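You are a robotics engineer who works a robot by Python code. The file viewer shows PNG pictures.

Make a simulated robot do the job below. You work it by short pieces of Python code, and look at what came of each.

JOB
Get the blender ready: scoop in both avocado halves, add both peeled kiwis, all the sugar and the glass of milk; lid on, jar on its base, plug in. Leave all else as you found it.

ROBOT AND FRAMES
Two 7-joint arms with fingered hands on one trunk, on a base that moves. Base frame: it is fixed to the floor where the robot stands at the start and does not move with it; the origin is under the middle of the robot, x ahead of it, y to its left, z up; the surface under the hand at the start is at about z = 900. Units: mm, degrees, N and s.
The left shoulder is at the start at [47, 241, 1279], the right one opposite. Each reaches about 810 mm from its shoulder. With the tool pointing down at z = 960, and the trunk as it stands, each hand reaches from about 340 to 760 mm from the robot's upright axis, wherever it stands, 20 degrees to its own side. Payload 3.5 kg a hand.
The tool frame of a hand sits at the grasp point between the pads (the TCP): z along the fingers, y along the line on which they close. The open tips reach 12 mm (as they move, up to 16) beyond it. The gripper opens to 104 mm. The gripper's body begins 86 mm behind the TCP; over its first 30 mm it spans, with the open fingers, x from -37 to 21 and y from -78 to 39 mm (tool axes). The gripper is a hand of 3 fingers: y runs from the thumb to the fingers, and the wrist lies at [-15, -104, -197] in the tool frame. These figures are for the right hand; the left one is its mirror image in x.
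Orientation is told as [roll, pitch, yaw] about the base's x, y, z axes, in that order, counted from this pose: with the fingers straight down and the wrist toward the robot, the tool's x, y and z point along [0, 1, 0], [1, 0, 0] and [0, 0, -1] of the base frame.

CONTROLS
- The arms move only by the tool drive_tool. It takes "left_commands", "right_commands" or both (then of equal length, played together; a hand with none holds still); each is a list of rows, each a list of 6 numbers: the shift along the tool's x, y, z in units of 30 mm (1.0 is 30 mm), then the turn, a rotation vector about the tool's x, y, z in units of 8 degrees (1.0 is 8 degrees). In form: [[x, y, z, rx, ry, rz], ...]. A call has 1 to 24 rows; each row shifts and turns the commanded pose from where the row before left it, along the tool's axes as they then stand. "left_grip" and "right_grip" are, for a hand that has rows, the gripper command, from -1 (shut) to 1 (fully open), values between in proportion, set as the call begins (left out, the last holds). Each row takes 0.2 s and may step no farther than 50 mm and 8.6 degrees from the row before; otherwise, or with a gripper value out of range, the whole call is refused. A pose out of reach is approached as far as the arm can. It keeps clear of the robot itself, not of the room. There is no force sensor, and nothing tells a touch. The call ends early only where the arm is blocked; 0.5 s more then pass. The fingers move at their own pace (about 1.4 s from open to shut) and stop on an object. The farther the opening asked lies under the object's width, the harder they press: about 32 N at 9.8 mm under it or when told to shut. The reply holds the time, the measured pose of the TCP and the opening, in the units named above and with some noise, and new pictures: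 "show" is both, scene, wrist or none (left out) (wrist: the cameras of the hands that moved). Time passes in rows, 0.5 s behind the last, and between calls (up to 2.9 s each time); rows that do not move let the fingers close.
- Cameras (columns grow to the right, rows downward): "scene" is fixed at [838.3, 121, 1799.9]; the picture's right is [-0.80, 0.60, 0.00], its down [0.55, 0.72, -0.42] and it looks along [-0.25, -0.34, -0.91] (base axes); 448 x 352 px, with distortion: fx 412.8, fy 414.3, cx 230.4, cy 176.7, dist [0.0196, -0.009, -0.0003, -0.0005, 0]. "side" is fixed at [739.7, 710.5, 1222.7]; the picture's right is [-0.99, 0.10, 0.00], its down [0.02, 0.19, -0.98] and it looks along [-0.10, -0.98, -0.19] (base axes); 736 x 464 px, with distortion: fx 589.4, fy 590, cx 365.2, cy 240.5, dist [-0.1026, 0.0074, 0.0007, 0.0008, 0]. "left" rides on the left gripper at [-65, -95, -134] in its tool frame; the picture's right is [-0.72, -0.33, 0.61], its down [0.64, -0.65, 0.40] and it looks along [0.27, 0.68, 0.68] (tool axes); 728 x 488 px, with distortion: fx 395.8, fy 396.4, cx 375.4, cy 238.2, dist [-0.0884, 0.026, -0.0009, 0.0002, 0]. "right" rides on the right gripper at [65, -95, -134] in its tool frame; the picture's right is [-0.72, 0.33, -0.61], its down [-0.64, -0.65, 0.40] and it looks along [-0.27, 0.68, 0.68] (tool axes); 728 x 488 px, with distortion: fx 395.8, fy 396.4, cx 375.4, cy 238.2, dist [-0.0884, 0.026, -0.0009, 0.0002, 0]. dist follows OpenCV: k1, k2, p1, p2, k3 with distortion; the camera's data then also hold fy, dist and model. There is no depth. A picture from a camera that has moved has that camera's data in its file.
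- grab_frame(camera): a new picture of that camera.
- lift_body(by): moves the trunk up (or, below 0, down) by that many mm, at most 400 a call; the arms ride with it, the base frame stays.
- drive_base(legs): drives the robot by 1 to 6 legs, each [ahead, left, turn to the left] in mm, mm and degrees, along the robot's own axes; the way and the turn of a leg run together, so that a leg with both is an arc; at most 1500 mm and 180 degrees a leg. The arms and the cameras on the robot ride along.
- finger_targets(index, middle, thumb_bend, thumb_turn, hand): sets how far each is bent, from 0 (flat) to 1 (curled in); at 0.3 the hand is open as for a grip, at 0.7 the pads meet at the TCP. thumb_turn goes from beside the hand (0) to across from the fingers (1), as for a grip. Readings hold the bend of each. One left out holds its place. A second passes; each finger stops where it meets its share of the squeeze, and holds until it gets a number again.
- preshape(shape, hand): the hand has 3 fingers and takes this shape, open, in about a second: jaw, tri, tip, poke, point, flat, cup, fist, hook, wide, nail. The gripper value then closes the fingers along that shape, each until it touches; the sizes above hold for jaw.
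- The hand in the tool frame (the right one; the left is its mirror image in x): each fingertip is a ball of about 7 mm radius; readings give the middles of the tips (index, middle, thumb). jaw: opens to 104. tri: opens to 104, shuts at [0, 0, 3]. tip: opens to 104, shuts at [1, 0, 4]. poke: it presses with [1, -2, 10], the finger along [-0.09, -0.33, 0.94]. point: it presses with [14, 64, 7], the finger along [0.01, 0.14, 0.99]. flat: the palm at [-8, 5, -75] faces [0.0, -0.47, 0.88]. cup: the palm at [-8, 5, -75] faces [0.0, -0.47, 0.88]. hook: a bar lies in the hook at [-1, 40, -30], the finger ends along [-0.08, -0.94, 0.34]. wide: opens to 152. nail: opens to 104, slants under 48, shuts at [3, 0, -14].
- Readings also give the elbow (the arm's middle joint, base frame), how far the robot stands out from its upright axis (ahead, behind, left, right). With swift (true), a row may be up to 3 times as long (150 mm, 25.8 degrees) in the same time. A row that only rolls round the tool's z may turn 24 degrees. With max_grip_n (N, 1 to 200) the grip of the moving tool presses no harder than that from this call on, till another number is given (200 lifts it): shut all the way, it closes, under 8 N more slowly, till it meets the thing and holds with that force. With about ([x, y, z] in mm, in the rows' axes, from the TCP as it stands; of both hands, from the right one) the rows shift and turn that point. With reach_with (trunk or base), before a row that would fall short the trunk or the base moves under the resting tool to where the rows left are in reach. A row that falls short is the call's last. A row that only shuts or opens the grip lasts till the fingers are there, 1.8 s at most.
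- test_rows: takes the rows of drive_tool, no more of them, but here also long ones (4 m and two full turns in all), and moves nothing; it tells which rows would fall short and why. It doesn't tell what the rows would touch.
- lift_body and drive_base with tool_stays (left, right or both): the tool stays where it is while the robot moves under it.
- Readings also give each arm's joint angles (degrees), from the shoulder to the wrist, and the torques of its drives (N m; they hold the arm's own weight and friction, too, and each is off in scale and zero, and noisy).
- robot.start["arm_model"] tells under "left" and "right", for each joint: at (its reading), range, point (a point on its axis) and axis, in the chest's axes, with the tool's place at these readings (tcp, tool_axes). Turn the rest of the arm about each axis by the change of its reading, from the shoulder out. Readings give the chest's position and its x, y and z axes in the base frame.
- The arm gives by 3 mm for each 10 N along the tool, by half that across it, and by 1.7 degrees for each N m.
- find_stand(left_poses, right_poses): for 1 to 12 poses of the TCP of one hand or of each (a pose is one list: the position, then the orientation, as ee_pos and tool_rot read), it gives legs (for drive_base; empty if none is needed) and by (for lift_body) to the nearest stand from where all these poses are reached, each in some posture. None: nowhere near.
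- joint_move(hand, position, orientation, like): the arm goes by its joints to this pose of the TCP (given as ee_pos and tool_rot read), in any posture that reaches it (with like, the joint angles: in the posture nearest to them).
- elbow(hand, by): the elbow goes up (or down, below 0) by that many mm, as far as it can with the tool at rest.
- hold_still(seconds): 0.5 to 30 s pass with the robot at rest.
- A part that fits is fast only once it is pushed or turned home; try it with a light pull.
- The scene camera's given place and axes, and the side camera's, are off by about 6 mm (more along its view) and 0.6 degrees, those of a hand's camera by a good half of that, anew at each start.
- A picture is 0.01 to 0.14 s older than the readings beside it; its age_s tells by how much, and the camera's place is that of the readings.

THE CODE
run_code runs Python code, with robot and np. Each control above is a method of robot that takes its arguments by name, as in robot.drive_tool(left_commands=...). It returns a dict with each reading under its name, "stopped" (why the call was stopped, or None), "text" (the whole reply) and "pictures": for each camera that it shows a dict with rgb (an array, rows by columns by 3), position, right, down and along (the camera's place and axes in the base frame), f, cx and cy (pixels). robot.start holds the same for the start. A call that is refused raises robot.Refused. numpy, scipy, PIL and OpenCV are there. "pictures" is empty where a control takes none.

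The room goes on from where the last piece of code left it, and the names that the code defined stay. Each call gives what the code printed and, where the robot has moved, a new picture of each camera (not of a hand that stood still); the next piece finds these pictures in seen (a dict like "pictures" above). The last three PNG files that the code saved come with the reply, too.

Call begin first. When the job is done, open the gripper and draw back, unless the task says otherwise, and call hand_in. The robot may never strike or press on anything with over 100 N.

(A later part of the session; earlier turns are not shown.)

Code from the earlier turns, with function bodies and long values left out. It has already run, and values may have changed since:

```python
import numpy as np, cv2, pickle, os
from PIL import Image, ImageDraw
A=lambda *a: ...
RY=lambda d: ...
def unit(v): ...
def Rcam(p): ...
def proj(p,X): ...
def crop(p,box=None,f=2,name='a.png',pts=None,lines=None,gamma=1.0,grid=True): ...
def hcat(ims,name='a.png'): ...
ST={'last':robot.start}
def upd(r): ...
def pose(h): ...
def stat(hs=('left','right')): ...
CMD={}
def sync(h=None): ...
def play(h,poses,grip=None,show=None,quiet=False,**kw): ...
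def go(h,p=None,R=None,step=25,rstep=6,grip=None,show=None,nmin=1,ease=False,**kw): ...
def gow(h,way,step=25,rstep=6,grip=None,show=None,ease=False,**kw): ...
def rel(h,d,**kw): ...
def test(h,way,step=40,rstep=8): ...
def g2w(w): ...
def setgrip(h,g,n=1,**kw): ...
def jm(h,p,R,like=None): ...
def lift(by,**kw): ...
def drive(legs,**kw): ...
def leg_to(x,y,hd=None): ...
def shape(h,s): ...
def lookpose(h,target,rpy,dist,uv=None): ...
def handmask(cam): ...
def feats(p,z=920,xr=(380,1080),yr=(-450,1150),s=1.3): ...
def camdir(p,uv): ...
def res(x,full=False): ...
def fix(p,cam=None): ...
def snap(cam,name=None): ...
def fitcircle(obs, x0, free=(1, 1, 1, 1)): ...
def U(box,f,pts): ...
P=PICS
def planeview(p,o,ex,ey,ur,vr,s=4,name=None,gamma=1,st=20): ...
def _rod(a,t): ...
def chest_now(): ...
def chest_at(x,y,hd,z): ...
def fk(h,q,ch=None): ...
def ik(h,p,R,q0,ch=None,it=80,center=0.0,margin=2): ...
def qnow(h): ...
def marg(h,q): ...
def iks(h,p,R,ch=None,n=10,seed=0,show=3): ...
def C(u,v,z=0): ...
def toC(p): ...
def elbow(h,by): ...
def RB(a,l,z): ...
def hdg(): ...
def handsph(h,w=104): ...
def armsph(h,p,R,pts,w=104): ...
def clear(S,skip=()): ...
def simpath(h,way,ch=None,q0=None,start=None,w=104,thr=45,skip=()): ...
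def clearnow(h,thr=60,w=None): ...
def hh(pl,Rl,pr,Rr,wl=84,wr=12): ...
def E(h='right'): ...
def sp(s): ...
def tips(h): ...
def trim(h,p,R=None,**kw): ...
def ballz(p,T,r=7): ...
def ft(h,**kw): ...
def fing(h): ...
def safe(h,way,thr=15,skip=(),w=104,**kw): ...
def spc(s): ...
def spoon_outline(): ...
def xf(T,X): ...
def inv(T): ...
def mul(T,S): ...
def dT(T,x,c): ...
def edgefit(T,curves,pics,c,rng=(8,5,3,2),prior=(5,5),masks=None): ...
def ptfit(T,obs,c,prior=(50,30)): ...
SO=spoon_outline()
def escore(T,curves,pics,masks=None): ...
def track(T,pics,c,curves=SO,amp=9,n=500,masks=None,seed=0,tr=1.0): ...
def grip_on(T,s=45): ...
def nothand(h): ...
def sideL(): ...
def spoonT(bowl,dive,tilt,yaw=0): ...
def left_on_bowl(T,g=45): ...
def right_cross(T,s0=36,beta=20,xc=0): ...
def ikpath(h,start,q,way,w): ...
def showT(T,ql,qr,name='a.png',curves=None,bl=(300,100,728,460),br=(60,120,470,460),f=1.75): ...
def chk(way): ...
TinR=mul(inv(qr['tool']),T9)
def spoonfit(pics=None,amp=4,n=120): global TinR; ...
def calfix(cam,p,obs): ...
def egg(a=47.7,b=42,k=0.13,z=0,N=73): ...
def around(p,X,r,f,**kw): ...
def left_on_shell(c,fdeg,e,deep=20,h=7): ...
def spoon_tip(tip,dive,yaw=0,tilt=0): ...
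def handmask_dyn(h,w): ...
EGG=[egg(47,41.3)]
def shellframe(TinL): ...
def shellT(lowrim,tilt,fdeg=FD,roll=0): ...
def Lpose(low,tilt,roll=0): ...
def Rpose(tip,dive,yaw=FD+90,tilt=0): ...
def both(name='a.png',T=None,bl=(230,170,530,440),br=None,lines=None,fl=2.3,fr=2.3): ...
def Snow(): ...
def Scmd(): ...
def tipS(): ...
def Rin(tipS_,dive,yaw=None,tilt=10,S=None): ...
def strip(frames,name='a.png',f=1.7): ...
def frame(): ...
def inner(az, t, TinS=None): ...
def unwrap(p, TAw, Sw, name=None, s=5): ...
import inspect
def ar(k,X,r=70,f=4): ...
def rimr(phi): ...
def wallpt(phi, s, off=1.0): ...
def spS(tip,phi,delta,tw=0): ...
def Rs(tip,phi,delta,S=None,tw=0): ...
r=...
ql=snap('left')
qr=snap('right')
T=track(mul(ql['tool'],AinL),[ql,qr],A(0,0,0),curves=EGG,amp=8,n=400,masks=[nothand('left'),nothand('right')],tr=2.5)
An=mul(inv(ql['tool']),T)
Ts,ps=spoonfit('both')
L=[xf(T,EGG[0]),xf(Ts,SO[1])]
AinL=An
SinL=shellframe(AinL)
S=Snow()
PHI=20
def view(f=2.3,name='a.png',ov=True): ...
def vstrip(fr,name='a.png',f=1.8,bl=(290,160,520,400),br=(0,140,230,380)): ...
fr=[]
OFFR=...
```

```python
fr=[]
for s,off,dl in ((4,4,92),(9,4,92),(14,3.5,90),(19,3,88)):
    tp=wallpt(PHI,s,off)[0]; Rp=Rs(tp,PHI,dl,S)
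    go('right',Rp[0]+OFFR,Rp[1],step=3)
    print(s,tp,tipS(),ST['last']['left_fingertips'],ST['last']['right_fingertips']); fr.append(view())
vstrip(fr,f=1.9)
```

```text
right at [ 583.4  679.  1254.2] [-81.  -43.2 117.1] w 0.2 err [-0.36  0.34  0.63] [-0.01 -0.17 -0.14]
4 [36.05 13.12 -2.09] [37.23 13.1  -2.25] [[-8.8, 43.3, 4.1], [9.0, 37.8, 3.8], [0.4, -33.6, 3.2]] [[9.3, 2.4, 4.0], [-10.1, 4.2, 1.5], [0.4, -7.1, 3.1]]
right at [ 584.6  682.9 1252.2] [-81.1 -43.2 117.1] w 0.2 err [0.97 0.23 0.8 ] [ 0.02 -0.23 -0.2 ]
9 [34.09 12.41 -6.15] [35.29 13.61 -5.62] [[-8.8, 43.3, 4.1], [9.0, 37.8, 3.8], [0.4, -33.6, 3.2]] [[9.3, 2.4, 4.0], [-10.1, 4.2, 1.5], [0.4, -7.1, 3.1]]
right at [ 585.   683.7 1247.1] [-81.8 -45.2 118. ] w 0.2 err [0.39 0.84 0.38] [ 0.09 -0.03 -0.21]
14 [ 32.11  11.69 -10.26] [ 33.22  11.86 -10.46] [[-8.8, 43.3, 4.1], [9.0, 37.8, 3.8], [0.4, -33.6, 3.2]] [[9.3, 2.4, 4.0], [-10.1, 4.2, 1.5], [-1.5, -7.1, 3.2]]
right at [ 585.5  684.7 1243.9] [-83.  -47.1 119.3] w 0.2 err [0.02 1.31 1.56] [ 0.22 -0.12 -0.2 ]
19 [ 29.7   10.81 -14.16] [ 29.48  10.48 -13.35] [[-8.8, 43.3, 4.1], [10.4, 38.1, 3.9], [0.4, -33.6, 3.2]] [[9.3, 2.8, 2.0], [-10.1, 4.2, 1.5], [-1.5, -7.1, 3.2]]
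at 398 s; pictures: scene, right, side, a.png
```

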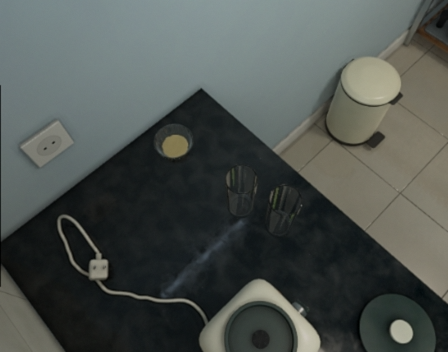

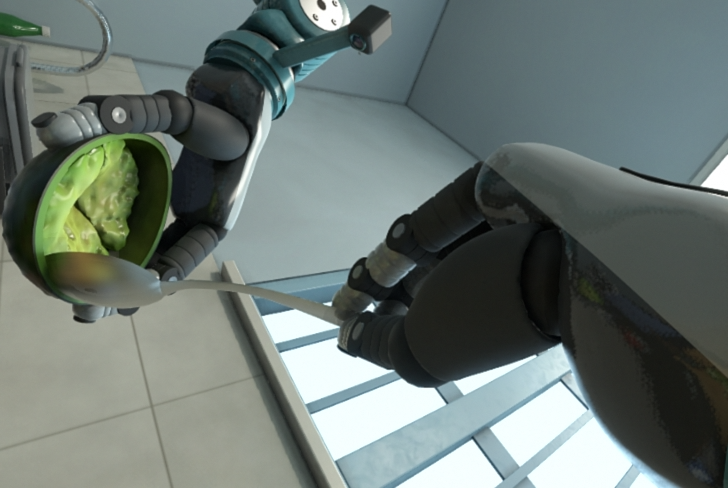

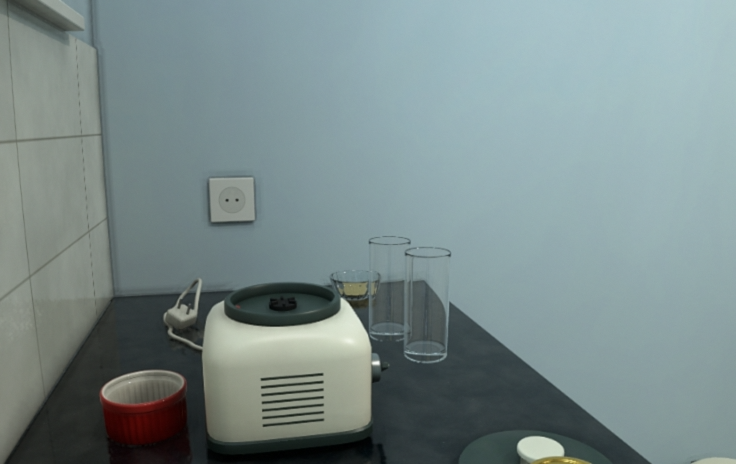

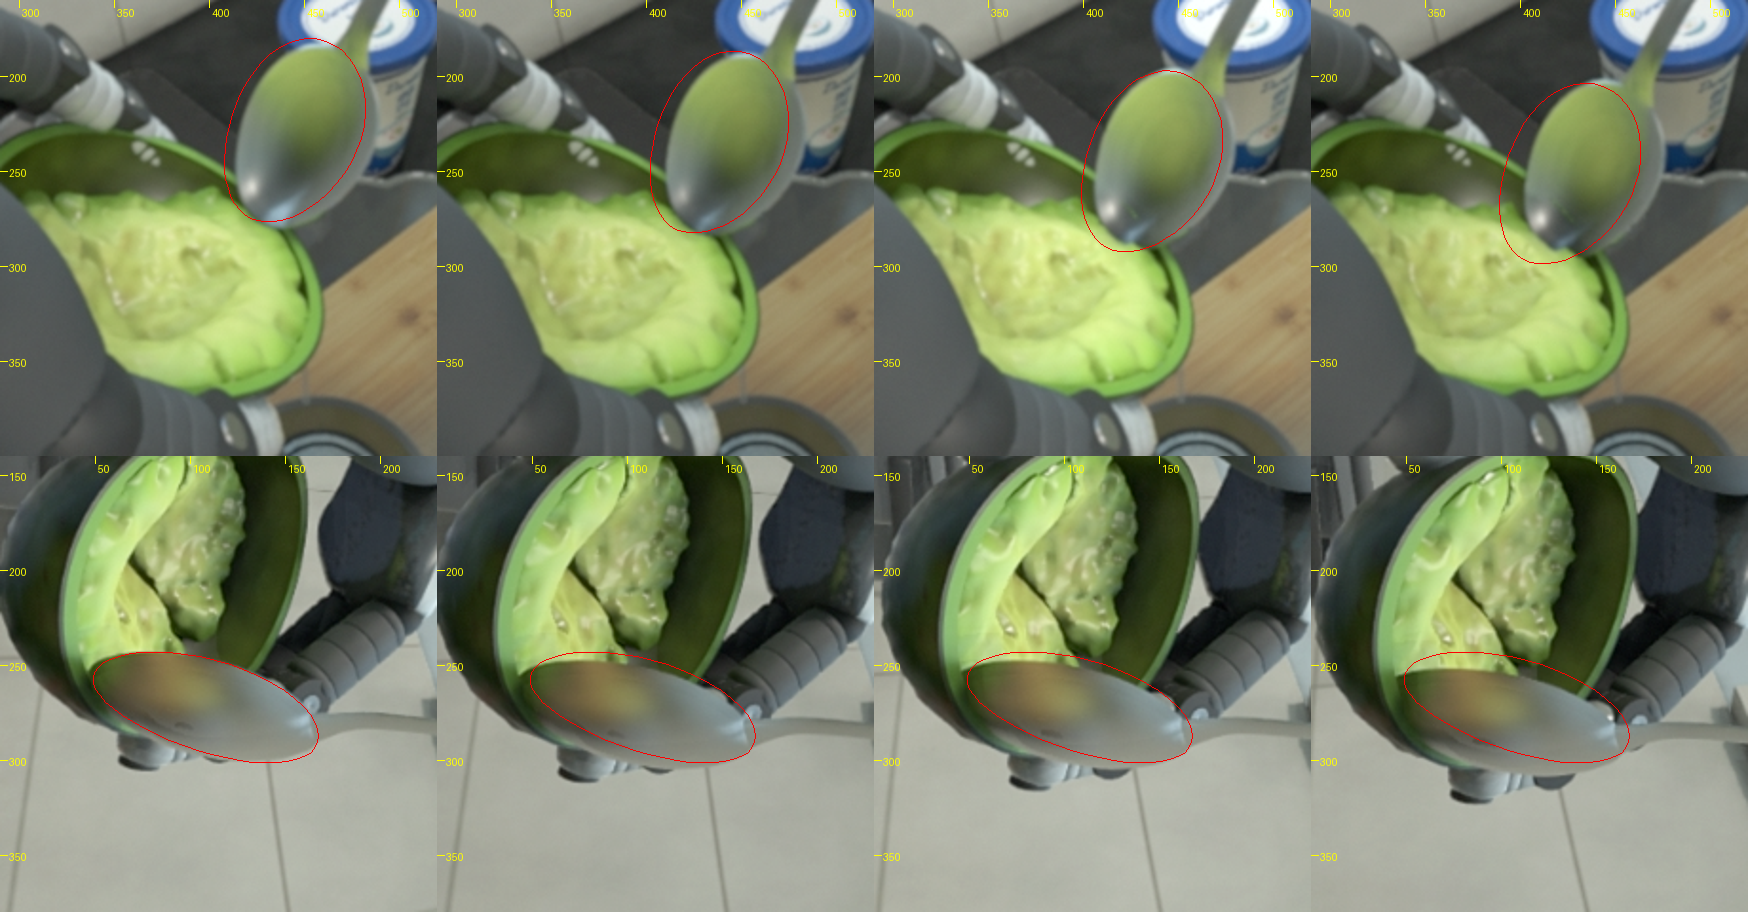

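```python
fr=[]
for s,off,dl in ((23,2,86),(27,1,84),(32,0,81),(37,0,77)):
    tp=wallpt(PHI,s,off)[0]; Rp=Rs(tp,PHI,dl,S)
    go('right',Rp[0]+OFFR,Rp[1],step=3,rstep=2)
    print(s,tp,tipS(),ST['last']['left_fingertips'],ST['last']['right_fingertips']); fr.append(view())
vstrip(fr,f=1.9)
```

```text
right at [ 586.3  683.4 1239.9] [-84.  -48.7 120.4] w 0.2 err [-0.15  0.15  1.98] [ 0.01 -0.19 -0.26]
23 [ 27.84  10.13 -17.53] [ 28.75  10.36 -15.89] [[-8.8, 43.3, 4.1], [10.4, 38.1, 3.9], [1.3, -33.7, 3.0]] [[9.3, 2.8, 2.0], [-9.8, 4.0, 3.3], [-0.6, -7.5, 1.7]]
right at [ 588.6  682.8 1235.7] [-85.2 -50.6 121.9] w 0.2 err [ 1.26 -0.61  2.03] [ 0.1  -0.15 -0.1 ]
27 [ 25.65   9.33 -20.78] [ 26.84  10.56 -18.61] [[-8.8, 43.3, 4.1], [9.7, 37.0, 4.0], [1.3, -33.7, 3.0]] [[9.3, 2.8, 2.0], [-10.6, 4.6, 2.7], [-0.6, -7.5, 1.7]]
right at [ 589.8  682.4 1228.6] [-86.9 -53.2 123.8] w 0.2 err [ 1.22 -0.76  0.5 ] [-0.05 -0.04 -0.17]
32 [ 22.33   8.13 -24.38] [ 25.11   8.98 -22.98] [[-8.8, 43.3, 4.1], [9.7, 37.0, 4.0], [1.5, -34.8, 3.0]] [[9.3, 2.8, 2.0], [-8.0, 5.1, 2.6], [0.6, -6.8, 2.3]]
right at [ 590.5  680.4 1224. ] [-90.2 -56.5 127.5] w 0.2 err [ 0.39 -1.18  1.89] [-0.13 -0.23 -0.01]
37 [ 18.19   6.62 -26.73] [ 20.8    6.82 -23.8 ] [[-8.0, 43.7, 3.6], [9.7, 37.0, 4.0], [1.5, -34.8, 3.0]] [[9.3, 2.8, 2.0], [-8.0, 5.1, 2.6], [0.6, -6.8, 2.3]]
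at 402 s; pictures: scene, right, side, a.png
```

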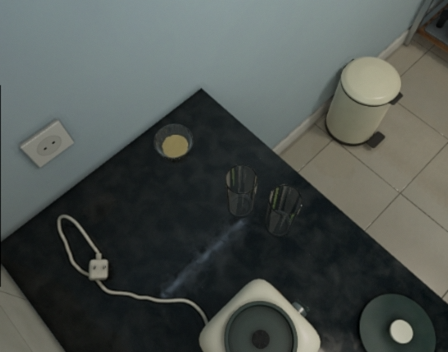

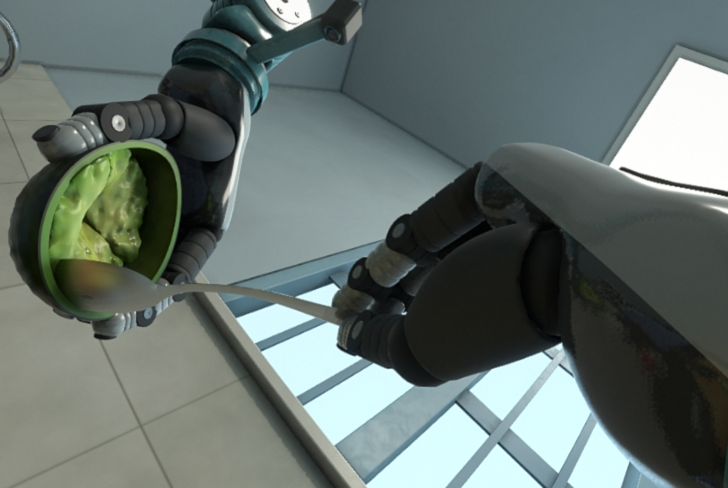

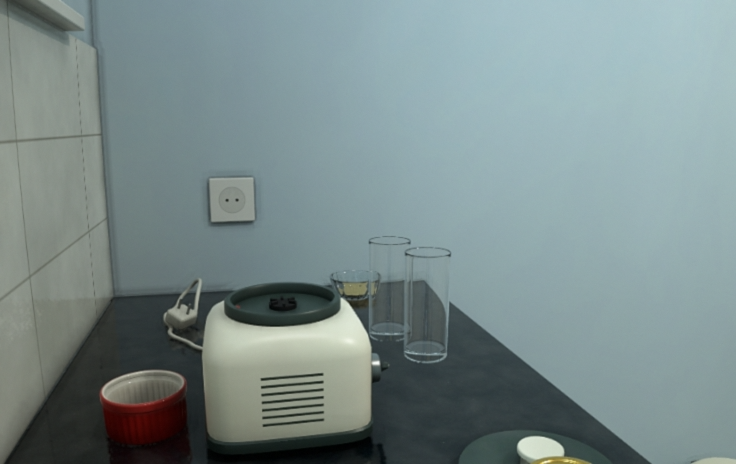

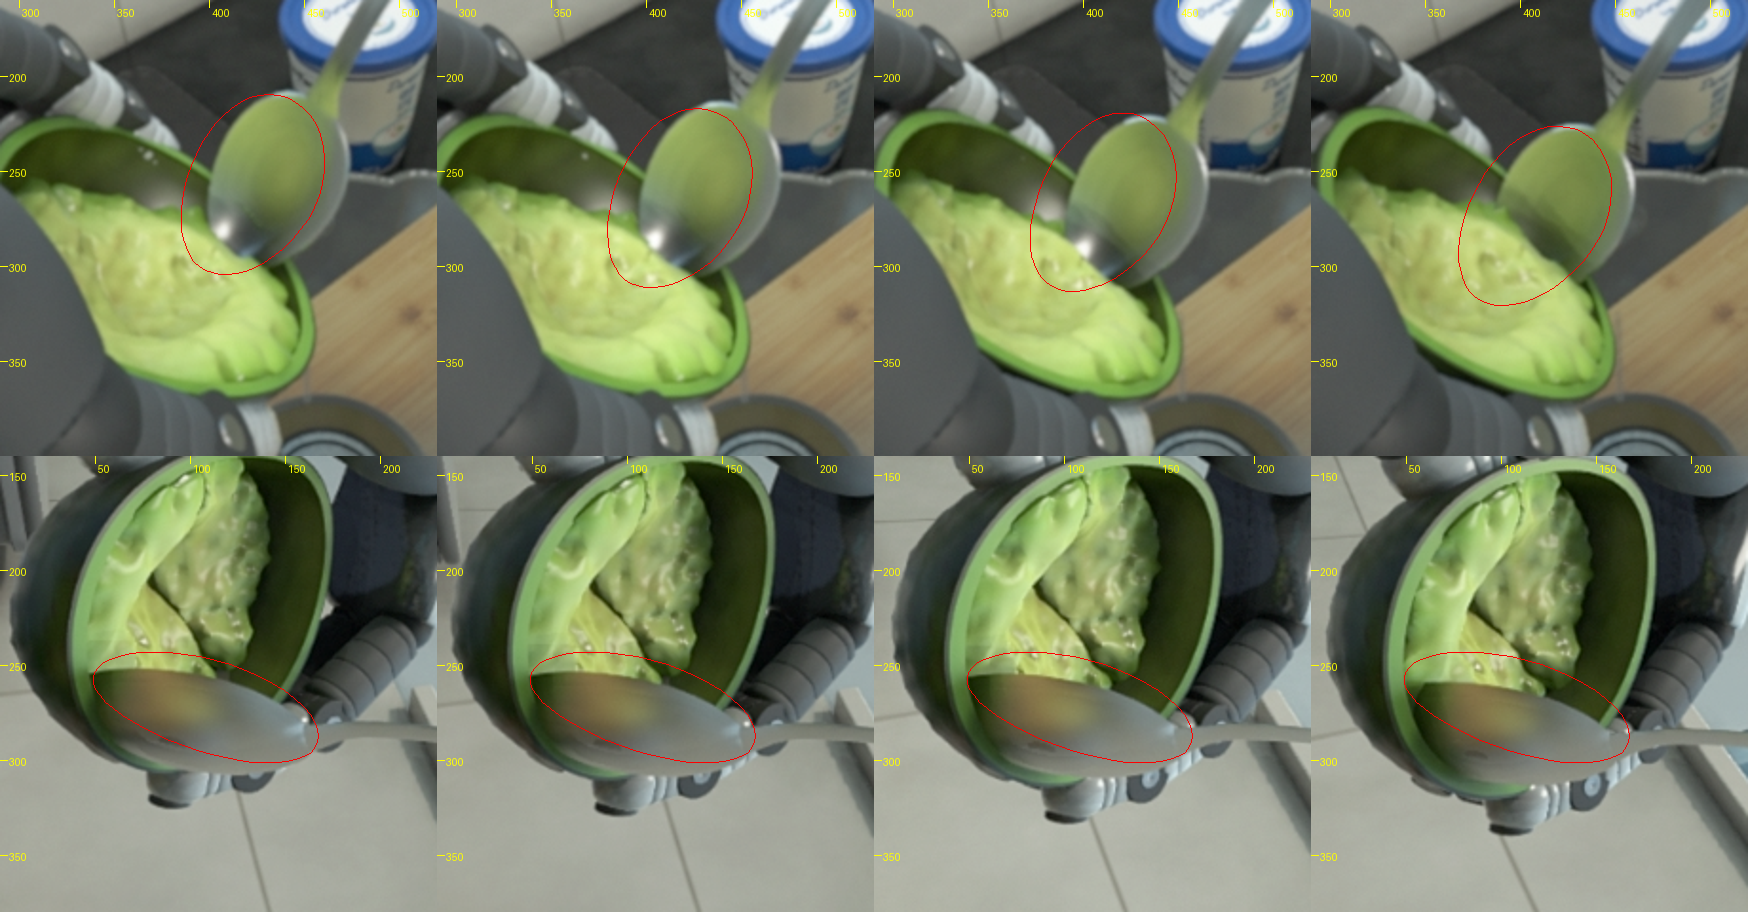

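```python
EGG0=EGG; EGG=[EGG0[0]*A(1.0,0.93,1)]
ql=snap('left'); qr=snap('right')
T0=mul(ql['tool'],AinL)
best=None
for ang in (10,18,26):
    Sw=mul(ql['tool'],SinL); Sr=mul(Sw,(A(0,0,0),RY(ang))); Ti=mul(Sr,mul(inv(SinL),AinL))
    T=track(Ti,[ql,qr],A(0,0,0),curves=EGG,amp=8,n=300,masks=[nothand('left'),nothand('right')],tr=2.5); sc=escore(T,EGG,[ql,qr],[nothand('left'),nothand('right')])
    if best is None or sc>best[0]: best=(sc,T)
T=best[1]; An=mul(inv(ql['tool']),T); Sn=shellframe(An); print(An,'\n',mul(inv(SinL),Sn))
TinR_free=TinR
Ts,ps=spoonfit('both'); TinR_load=TinR; TinR=TinR_free
print('tip in S now',xf(mul(inv(mul(ql['tool'],Sn)),Ts),A(168,0,7.7)),'axis',(mul(inv(mul(ql['tool'],Sn)),Ts))[1][:,0])
L=[xf(T,EGG[0]),xf(Ts,SO[1])]
hcat([crop(ql,(240,160,520,420),3,None,gamma=.8,lines=L),crop(qr,(0,100,280,360),3,None,gamma=.8,lines=L)],'a.png')
```

```text
edgefit n 98 med px 0.75
score 5.73
edgefit n 102 med px 0.73
score 5.81
edgefit n 102 med px 0.58
score 6.03
(array([ -5.27,   4.77, -16.34]), array([[ 0.04, -0.05, -1.  ],
       [-0.19, -0.98,  0.04],
       [-0.98,  0.18, -0.05]])) 
 (array([-0.37, -2.61, -0.78]), array([[ 0.95, -0.01,  0.32],
       [ 0.  ,  1.  ,  0.03],
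       [-0.32, -0.03,  0.95]]))
tip in tool [112.18 -45.26  60.59] normal [0.26 0.93 0.24] grip at [34.39 -1.42  5.31] score 6.4
tip in S now [[ 39.03  11.5  -13.96]] axis [ 0.23 -0.02 -0.97]
at 403 s; pictures: a.png
```

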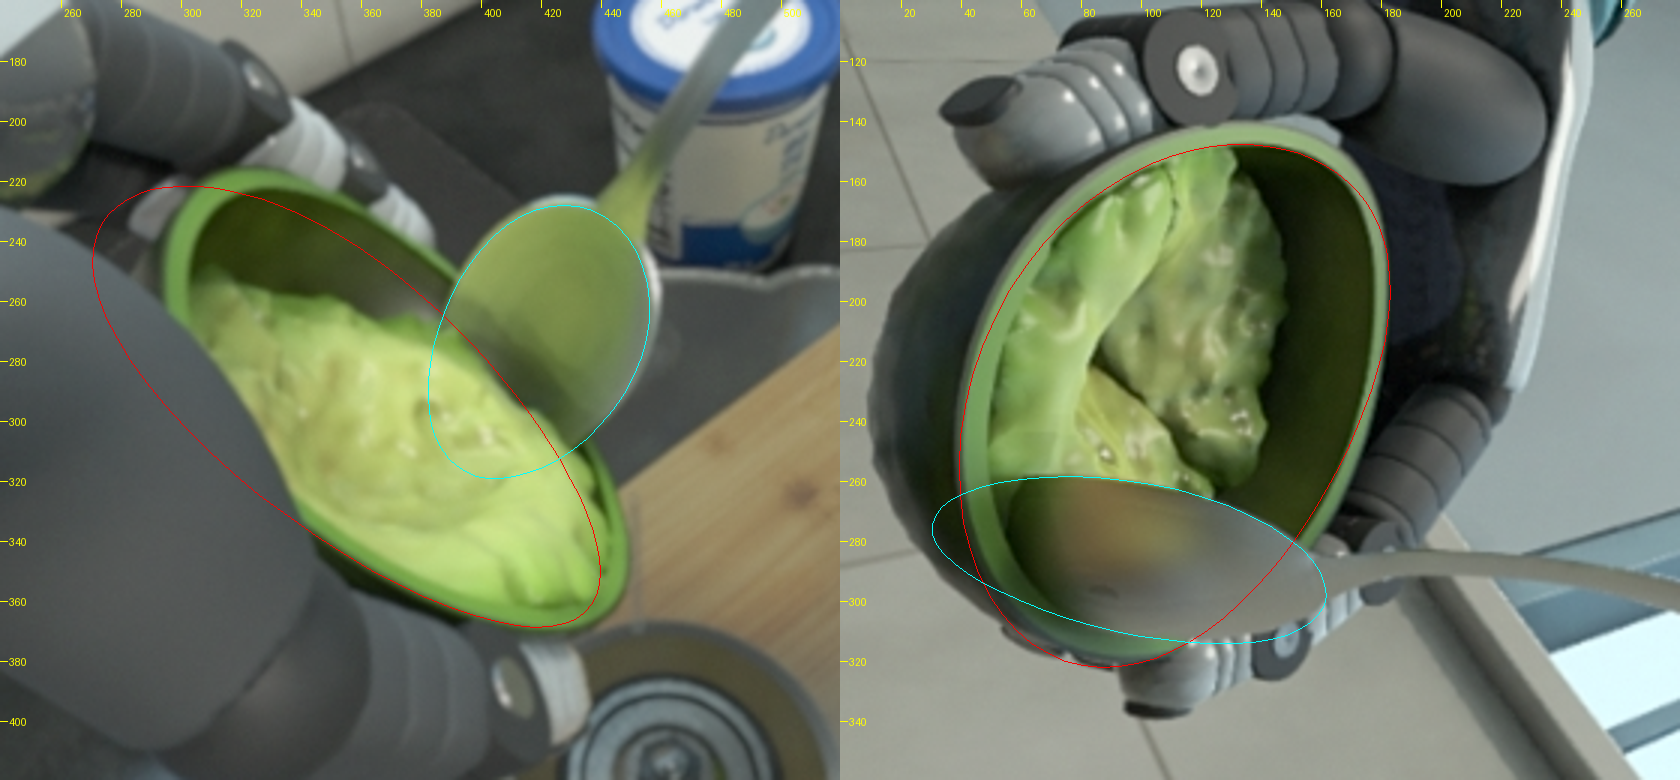

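```python
AinL=An; SinL=Sn; S=Snow()
def lever(ang,phi=17,r=44,z=0,push=0,**kw):
    e=S[1]@A(np.cos(np.radians(phi)),np.sin(np.radians(phi)),0); n=S[1][:,2]; piv=S[0]+e*r+n*z; ax=np.cross(n,e)
    from scipy.spatial.transform import Rotation as Rot
    Rr=Rot.from_rotvec(ax*np.radians(ang)).as_matrix(); p,R=CMD['right']; R2=Rr@R; a=R2@TinR[1][:,0]
    return go('right',piv+Rr@(p-piv)+a*push,R2,step=6,rstep=2.5,**kw)
fr=[]
for i in range(4):
    lever(7); print(tipS(),ST['last']['left_gripper_width']); fr.append(view())
vstrip(fr,f=1.9,bl=(270,170,500,410))
```

```text
right at [ 591.8  670.2 1211.5] [-98.4 -62.2 135.9] w 0.2 err [-1.3  -0.76 -0.72] [ 0.1   0.03 -0.29]
[ 27.21   7.69 -16.22] 61.7
right at [ 594.8  660.7 1200. ] [-110.3  -66.6  148.4] w 0.2 err [-1.49 -0.97 -1.13] [ 0.04 -0.06 -0.14]
[ 26.23   6.95 -14.81] 61.6
right at [ 598.2  654.7 1189.1] [-126.7  -69.6  165.5] w 0.2 err [-1.43  0.84  0.11] [ 0.01 -0.14  0.11]
[ 22.7    5.96 -12.52] 61.6
right at [ 602.4  647.9 1176.9] [-146.4  -70.6 -174.8] w 0.2 err [-0.68  0.27  0.91] [-0.05 -0.11 -0.36]
[21.28  7.34 -9.25] 61.6
at 406 s; pictures: scene, right, side, a.png
```

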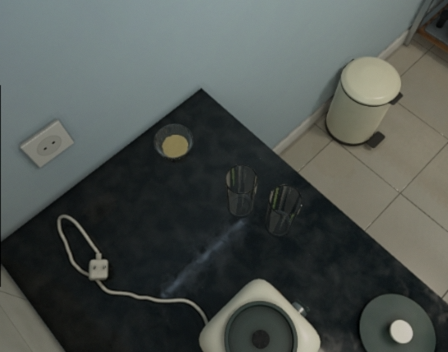

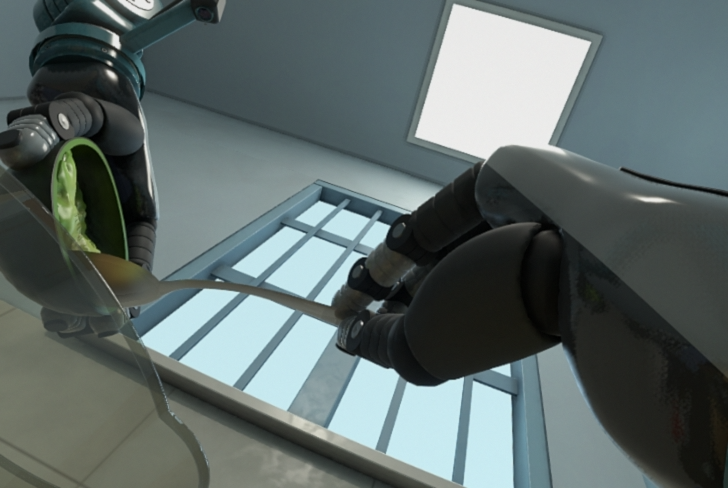

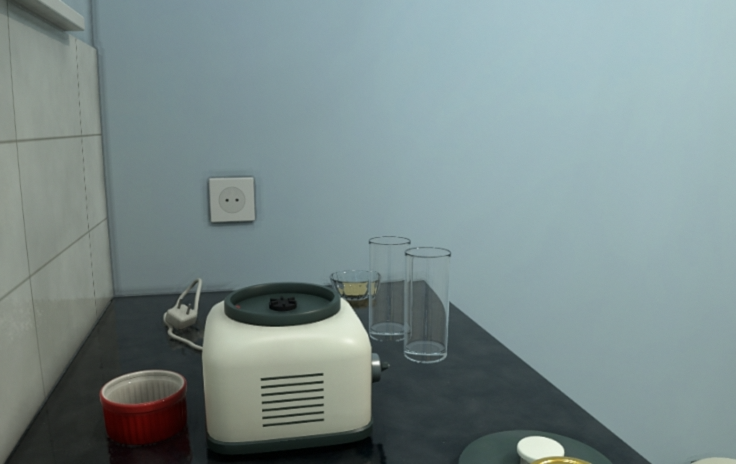

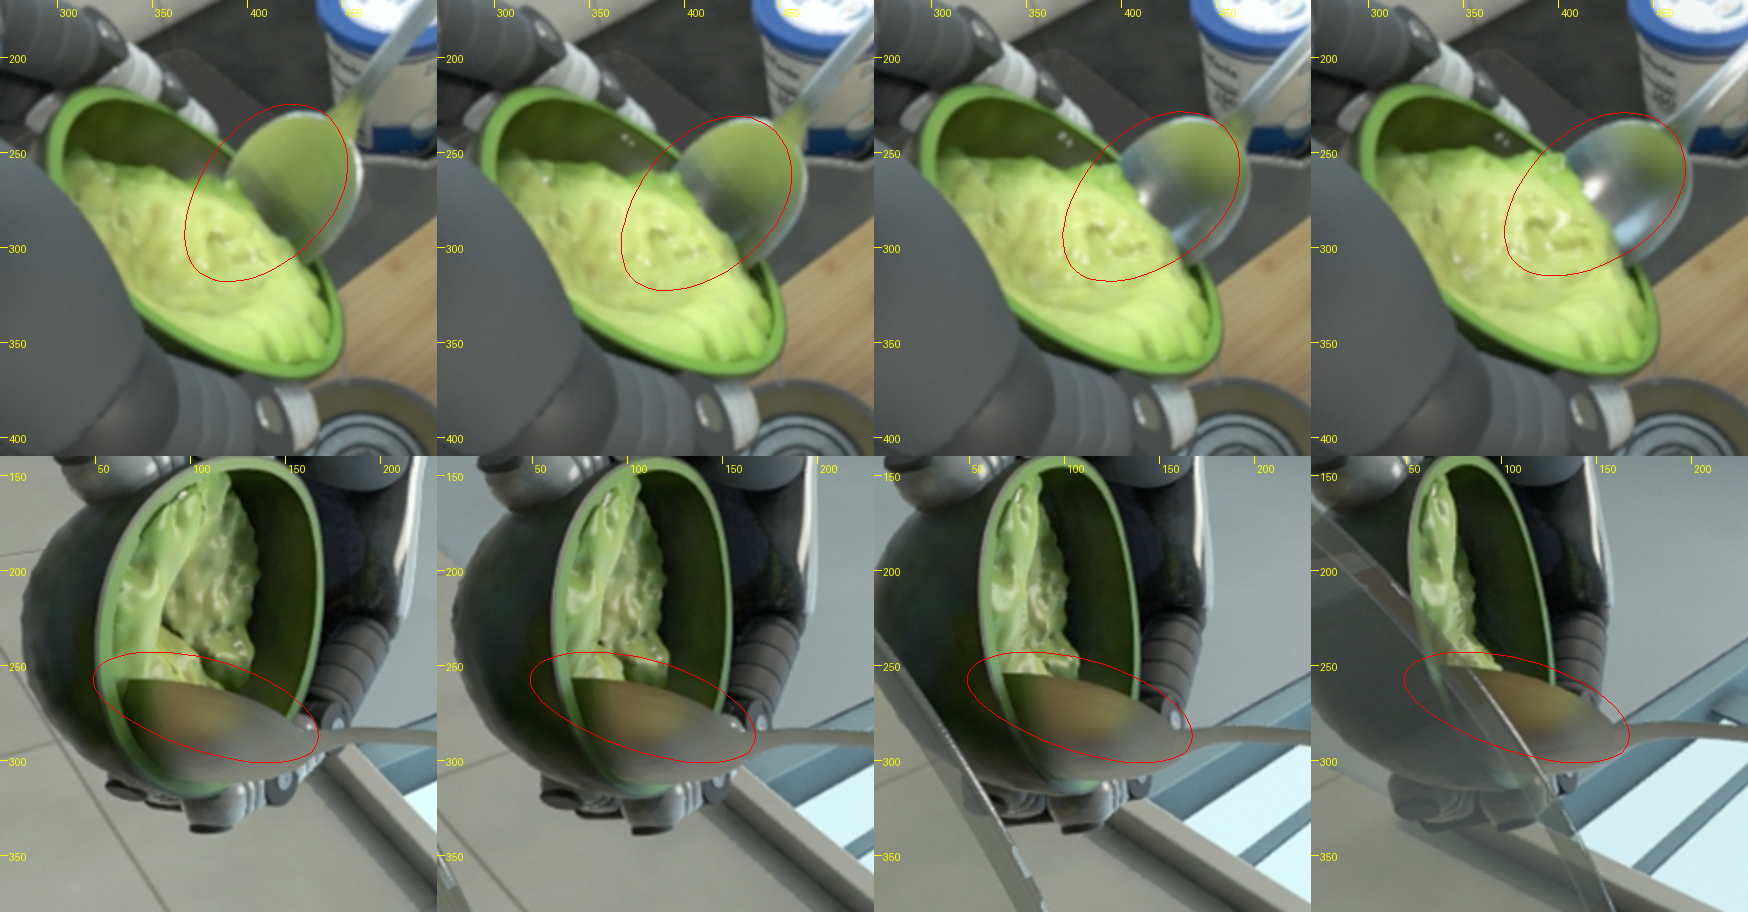

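```python
print(clearnow('right') if 'clearnow' in globals() else '')
fr=[]
for i in range(4):
    lever(2,push=6); print(tipS(),ST['last']['left_gripper_width']); fr.append(view())
vstrip(fr,f=1.9,bl=(270,170,500,410))
```

```text
right clear {'honey': (55, 'hand0'), 'avoB': (39, 'hand0'), 'kbowl': (28, 'hand12'), 'jar': (48, 'hand9')}
None
right at [ 603.3  651.9 1171. ] [-152.2  -70.5 -168.6] w 0.2 err [-0.26 -0.08  0.18] [-0.07 -0.05 -0.09]
[ 19.9    5.97 -13.72] 61.6
right at [ 604.   657.2 1166.7] [-158.2  -70.2 -162.7] w 0.2 err [0.04 0.65 0.71] [ 0.01  0.05 -0.29]
[ 15.99   5.52 -18.9 ] 61.2
right at [ 601.5  660.  1161.2] [-162.8  -69.6 -158. ] w 0.2 err [-2.75 -1.31 -0.32] [-0.24 -0.1  -0.37]
[ 15.59   1.75 -20.55] 61.2
right at [ 601.6  660.2 1161.1] [-162.9  -69.6 -157.9] w 0.2 err [-2.85 -6.05  3.69] [-2.15 -0.2  -0.82]
[ 15.54   1.82 -20.66] 61.2
at 410 s; pictures: scene, right, side, a.png
```

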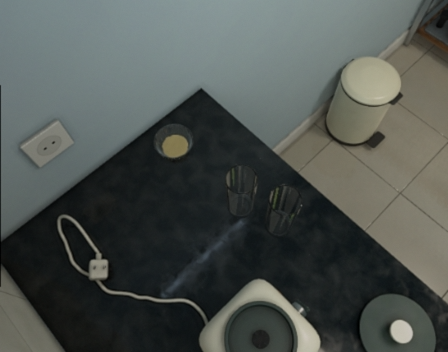

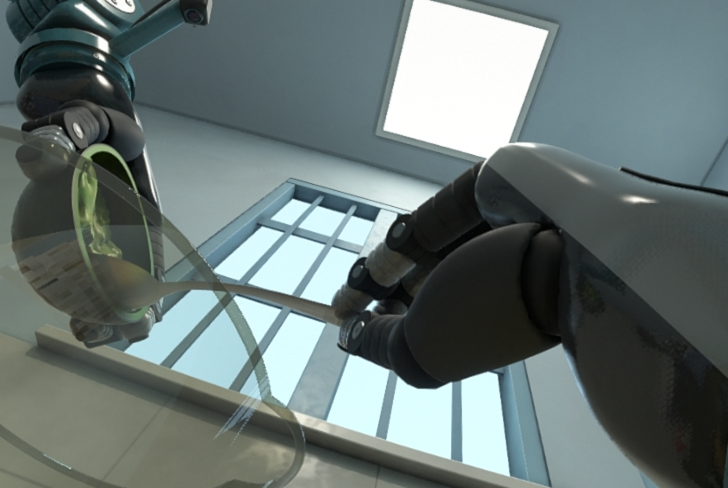

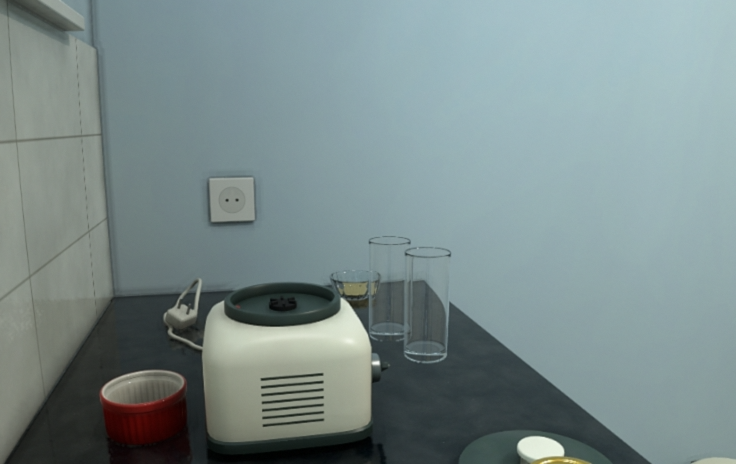

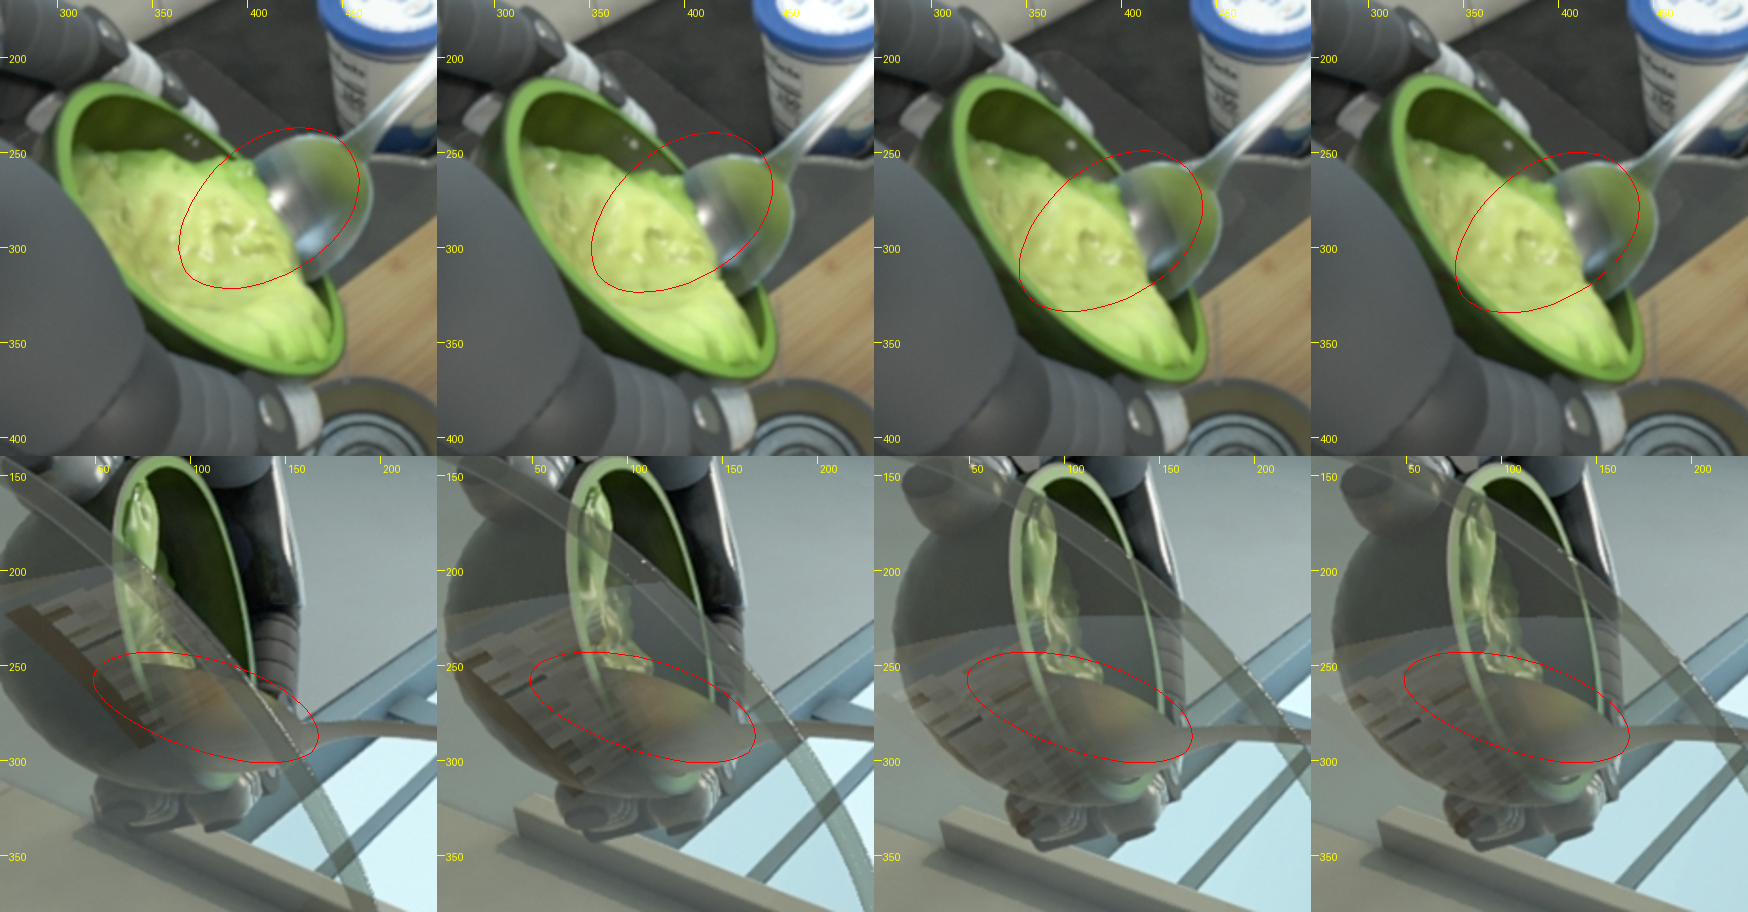

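```python
print(ST['last']['stopped']); print(ST['last']['text']); clearnow('right'); clearnow('left')
ql=snap('left'); qr=snap('right')
Image.fromarray(ql['rgb']).resize((1456,976),Image.LANCZOS).save('l.png')
```

```text
None
clock: 409.6
left_ee_pos: [581.2, 782.2, 1146.7]
left_tool_rot: [-33.1, -1.2, -8.7]
left_gripper_width: 61.2
left_shape: tri
left_bend: [0.42, 0.47, 0.48, 1.0]
left_fingertips: [[-8.7, 43.5, 3.8], [9.1, 37.3, 4.4], [2.2, -34.1, 2.9]]
left_joint angles: [72.8, 24.4, -69.3, 74.3, 75.1, -48.0, 39.3]
left_joint torques: [16.39, -2.16, 7.24, 3.35, 0.59, 1.54, 0.13]
left_elbow: [260.5, 1070.7, 1277.0]
right_ee_pos: [601.6, 660.2, 1161.1]
right_tool_rot: [-162.9, -69.6, -157.9]
right_gripper_width: 0.2
right_shape: tri
right_bend: [0.71, 0.71, 0.7, 1.0]
right_fingertips: [[9.0, 3.0, 4.4], [-9.1, 5.0, 1.2], [0.0, -6.2, 2.2]]
right_joint angles: [49.9, 3.1, -60.4, 14.2, 37.8, 93.9, 13.1]
right_joint torques: [12.82, -3.1, -0.18, 3.27, -0.58, 0.32, 0.14]
right_elbow: [286.5, 494.8, 1172.4]
right hand out of reach, approached as far as the arm can: row 1 (row 1: the arm is stretched; short by 4.0 mm and 1.0 degrees)
right joints allow a turn about the tool's z of: [150.0, 0.0]
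trunk travel left (down, up): [-459.0, 295.0]
robot x, y, heading: [-6.6, 691.4, 6.9]
stands out: [666.0, 240.0, 416.0, 307.0]
chest position: [7.8, 698.2, 1365.3]
chest axes: [[0.9925, 0.117, -0.0357], [-0.1171, 0.9931, 0.0], [0.0355, 0.0042, 0.9994]]
right clear {'counter': (52, 'hand0'), 'avoB': (20, 'hand0'), 'kbowl': (12, 'hand12'), 'jar': (26, 'hand9')}
left clear {'jar': (36, 'hand8'), 'jarh': (54, 'hand11')}
at 411 s; pictures: l.png
```

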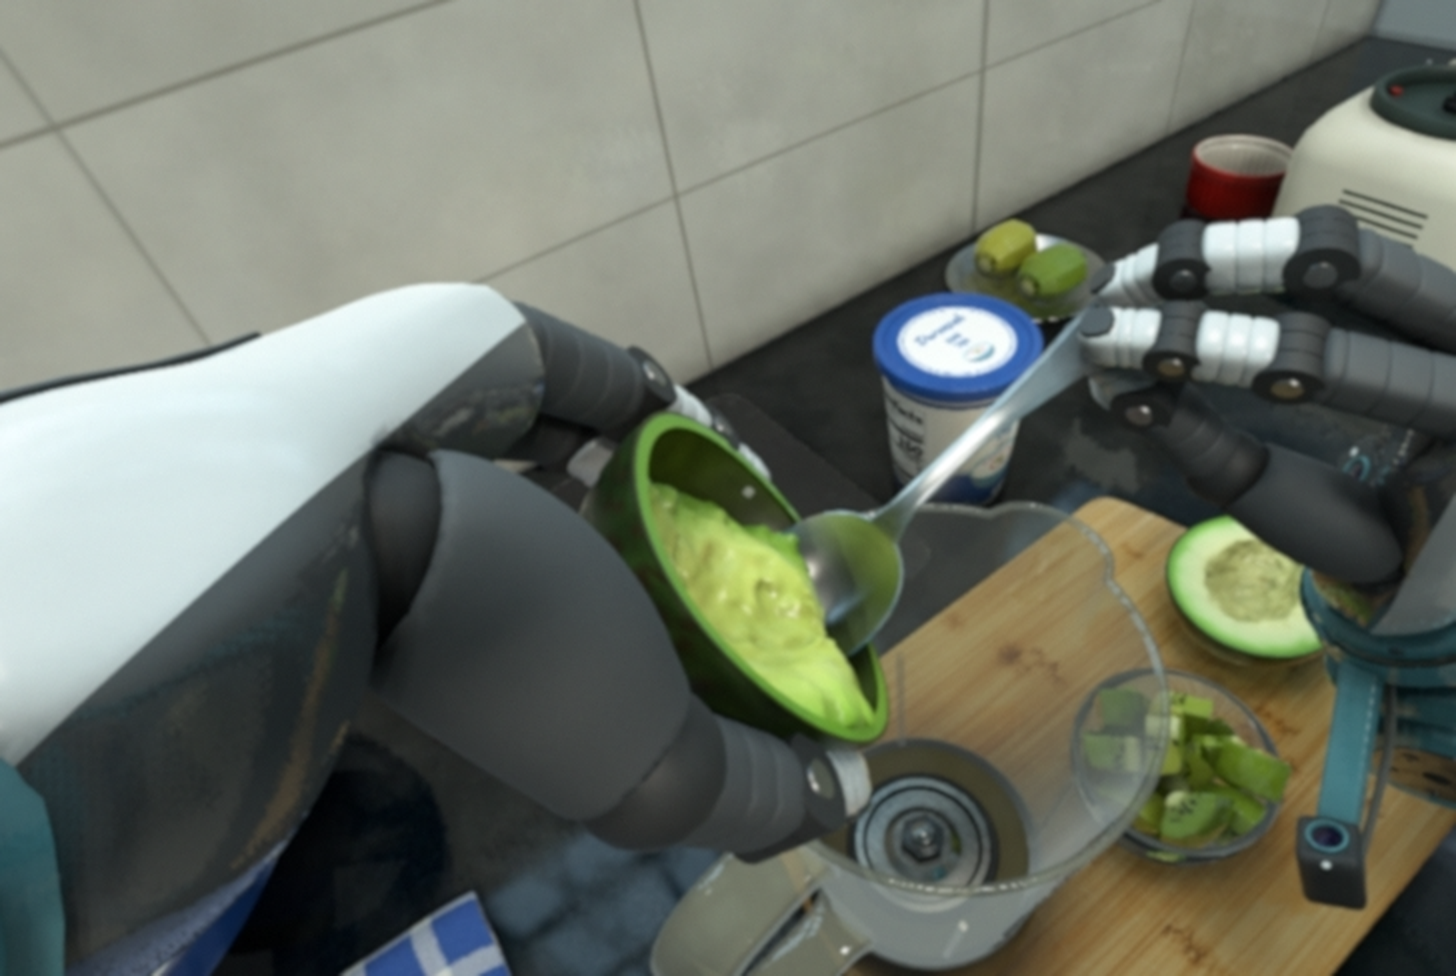

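```python
from scipy.spatial.transform import Rotation as Rot
sync('right') if 'h' in inspect.signature(sync).parameters else sync()
print(CMD['right'][0],CMD['left'][0])
Tsp=mul(pose('right'),TinR_load); piv=xf(Tsp,A(143,0,0))[0]; print(piv,Tsp[1][:,0])
def lturn(ang,piv,ax,shift=(0,0,0),**kw):
    Rr=Rot.from_rotvec(unit(A(ax))*np.radians(ang)).as_matrix(); p,R=CMD['left']
    return safe('left',[(piv+Rr@(p-piv)+A(shift),Rr@R)],thr=6,w=84,step=6,rstep=2.5,**kw)
axl=pose('left')[1][:,1]; print(axl)
fr=[]
for i in range(4):
    lturn(-7,piv,axl); print(ST['last']['left_joint torques'],ST['last']['left_gripper_width']); fr.append(view())
vstrip(fr,f=1.9,bl=(270,170,500,410))
```

```text
[ 601.6  660.2 1161.1] [ 580.57  780.44 1147.92]
[ 595.14  764.98 1126.88] [-0.08  0.96 -0.27]
[ 0.99 -0.15  0.02]
left at [ 582.1  783.8 1145.2] [-40.   -1.3  -8.6] w 61.6 err [ 1.12  0.89 -0.96] [ 0.02 -0.26  0.04]
[16.06, -1.47, 6.92, 2.68, 0.52, 1.2, 0.06] 61.6
left at [ 580.3  786.6 1143.3] [-46.9  -1.1  -8.8] w 60.9 err [-1.07  1.44 -0.82] [ 0.15 -0.08 -0.14]
[16.33, -0.75, 6.67, 3.0, 0.66, 1.17, 0.01] 60.9
left at [ 581.5  786.8 1141.1] [-53.8  -1.   -8.8] w 60.9 err [-0.22 -0.34 -0.71] [ 0.26 -0.   -0.12]
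[15.7, 0.8, 6.3, 3.74, 0.59, 0.93, 0.02] 60.9
left at [ 582.3  789.8 1138.1] [-61.   -1.1  -8.7] w 61.0 err [ 0.27  0.98 -1.18] [ 0.05 -0.07 -0.  ]
[16.58, 0.78, 5.61, 3.9, 0.73, 0.64, 0.04] 61.0
at 416 s; pictures: scene, left, side, a.png
```

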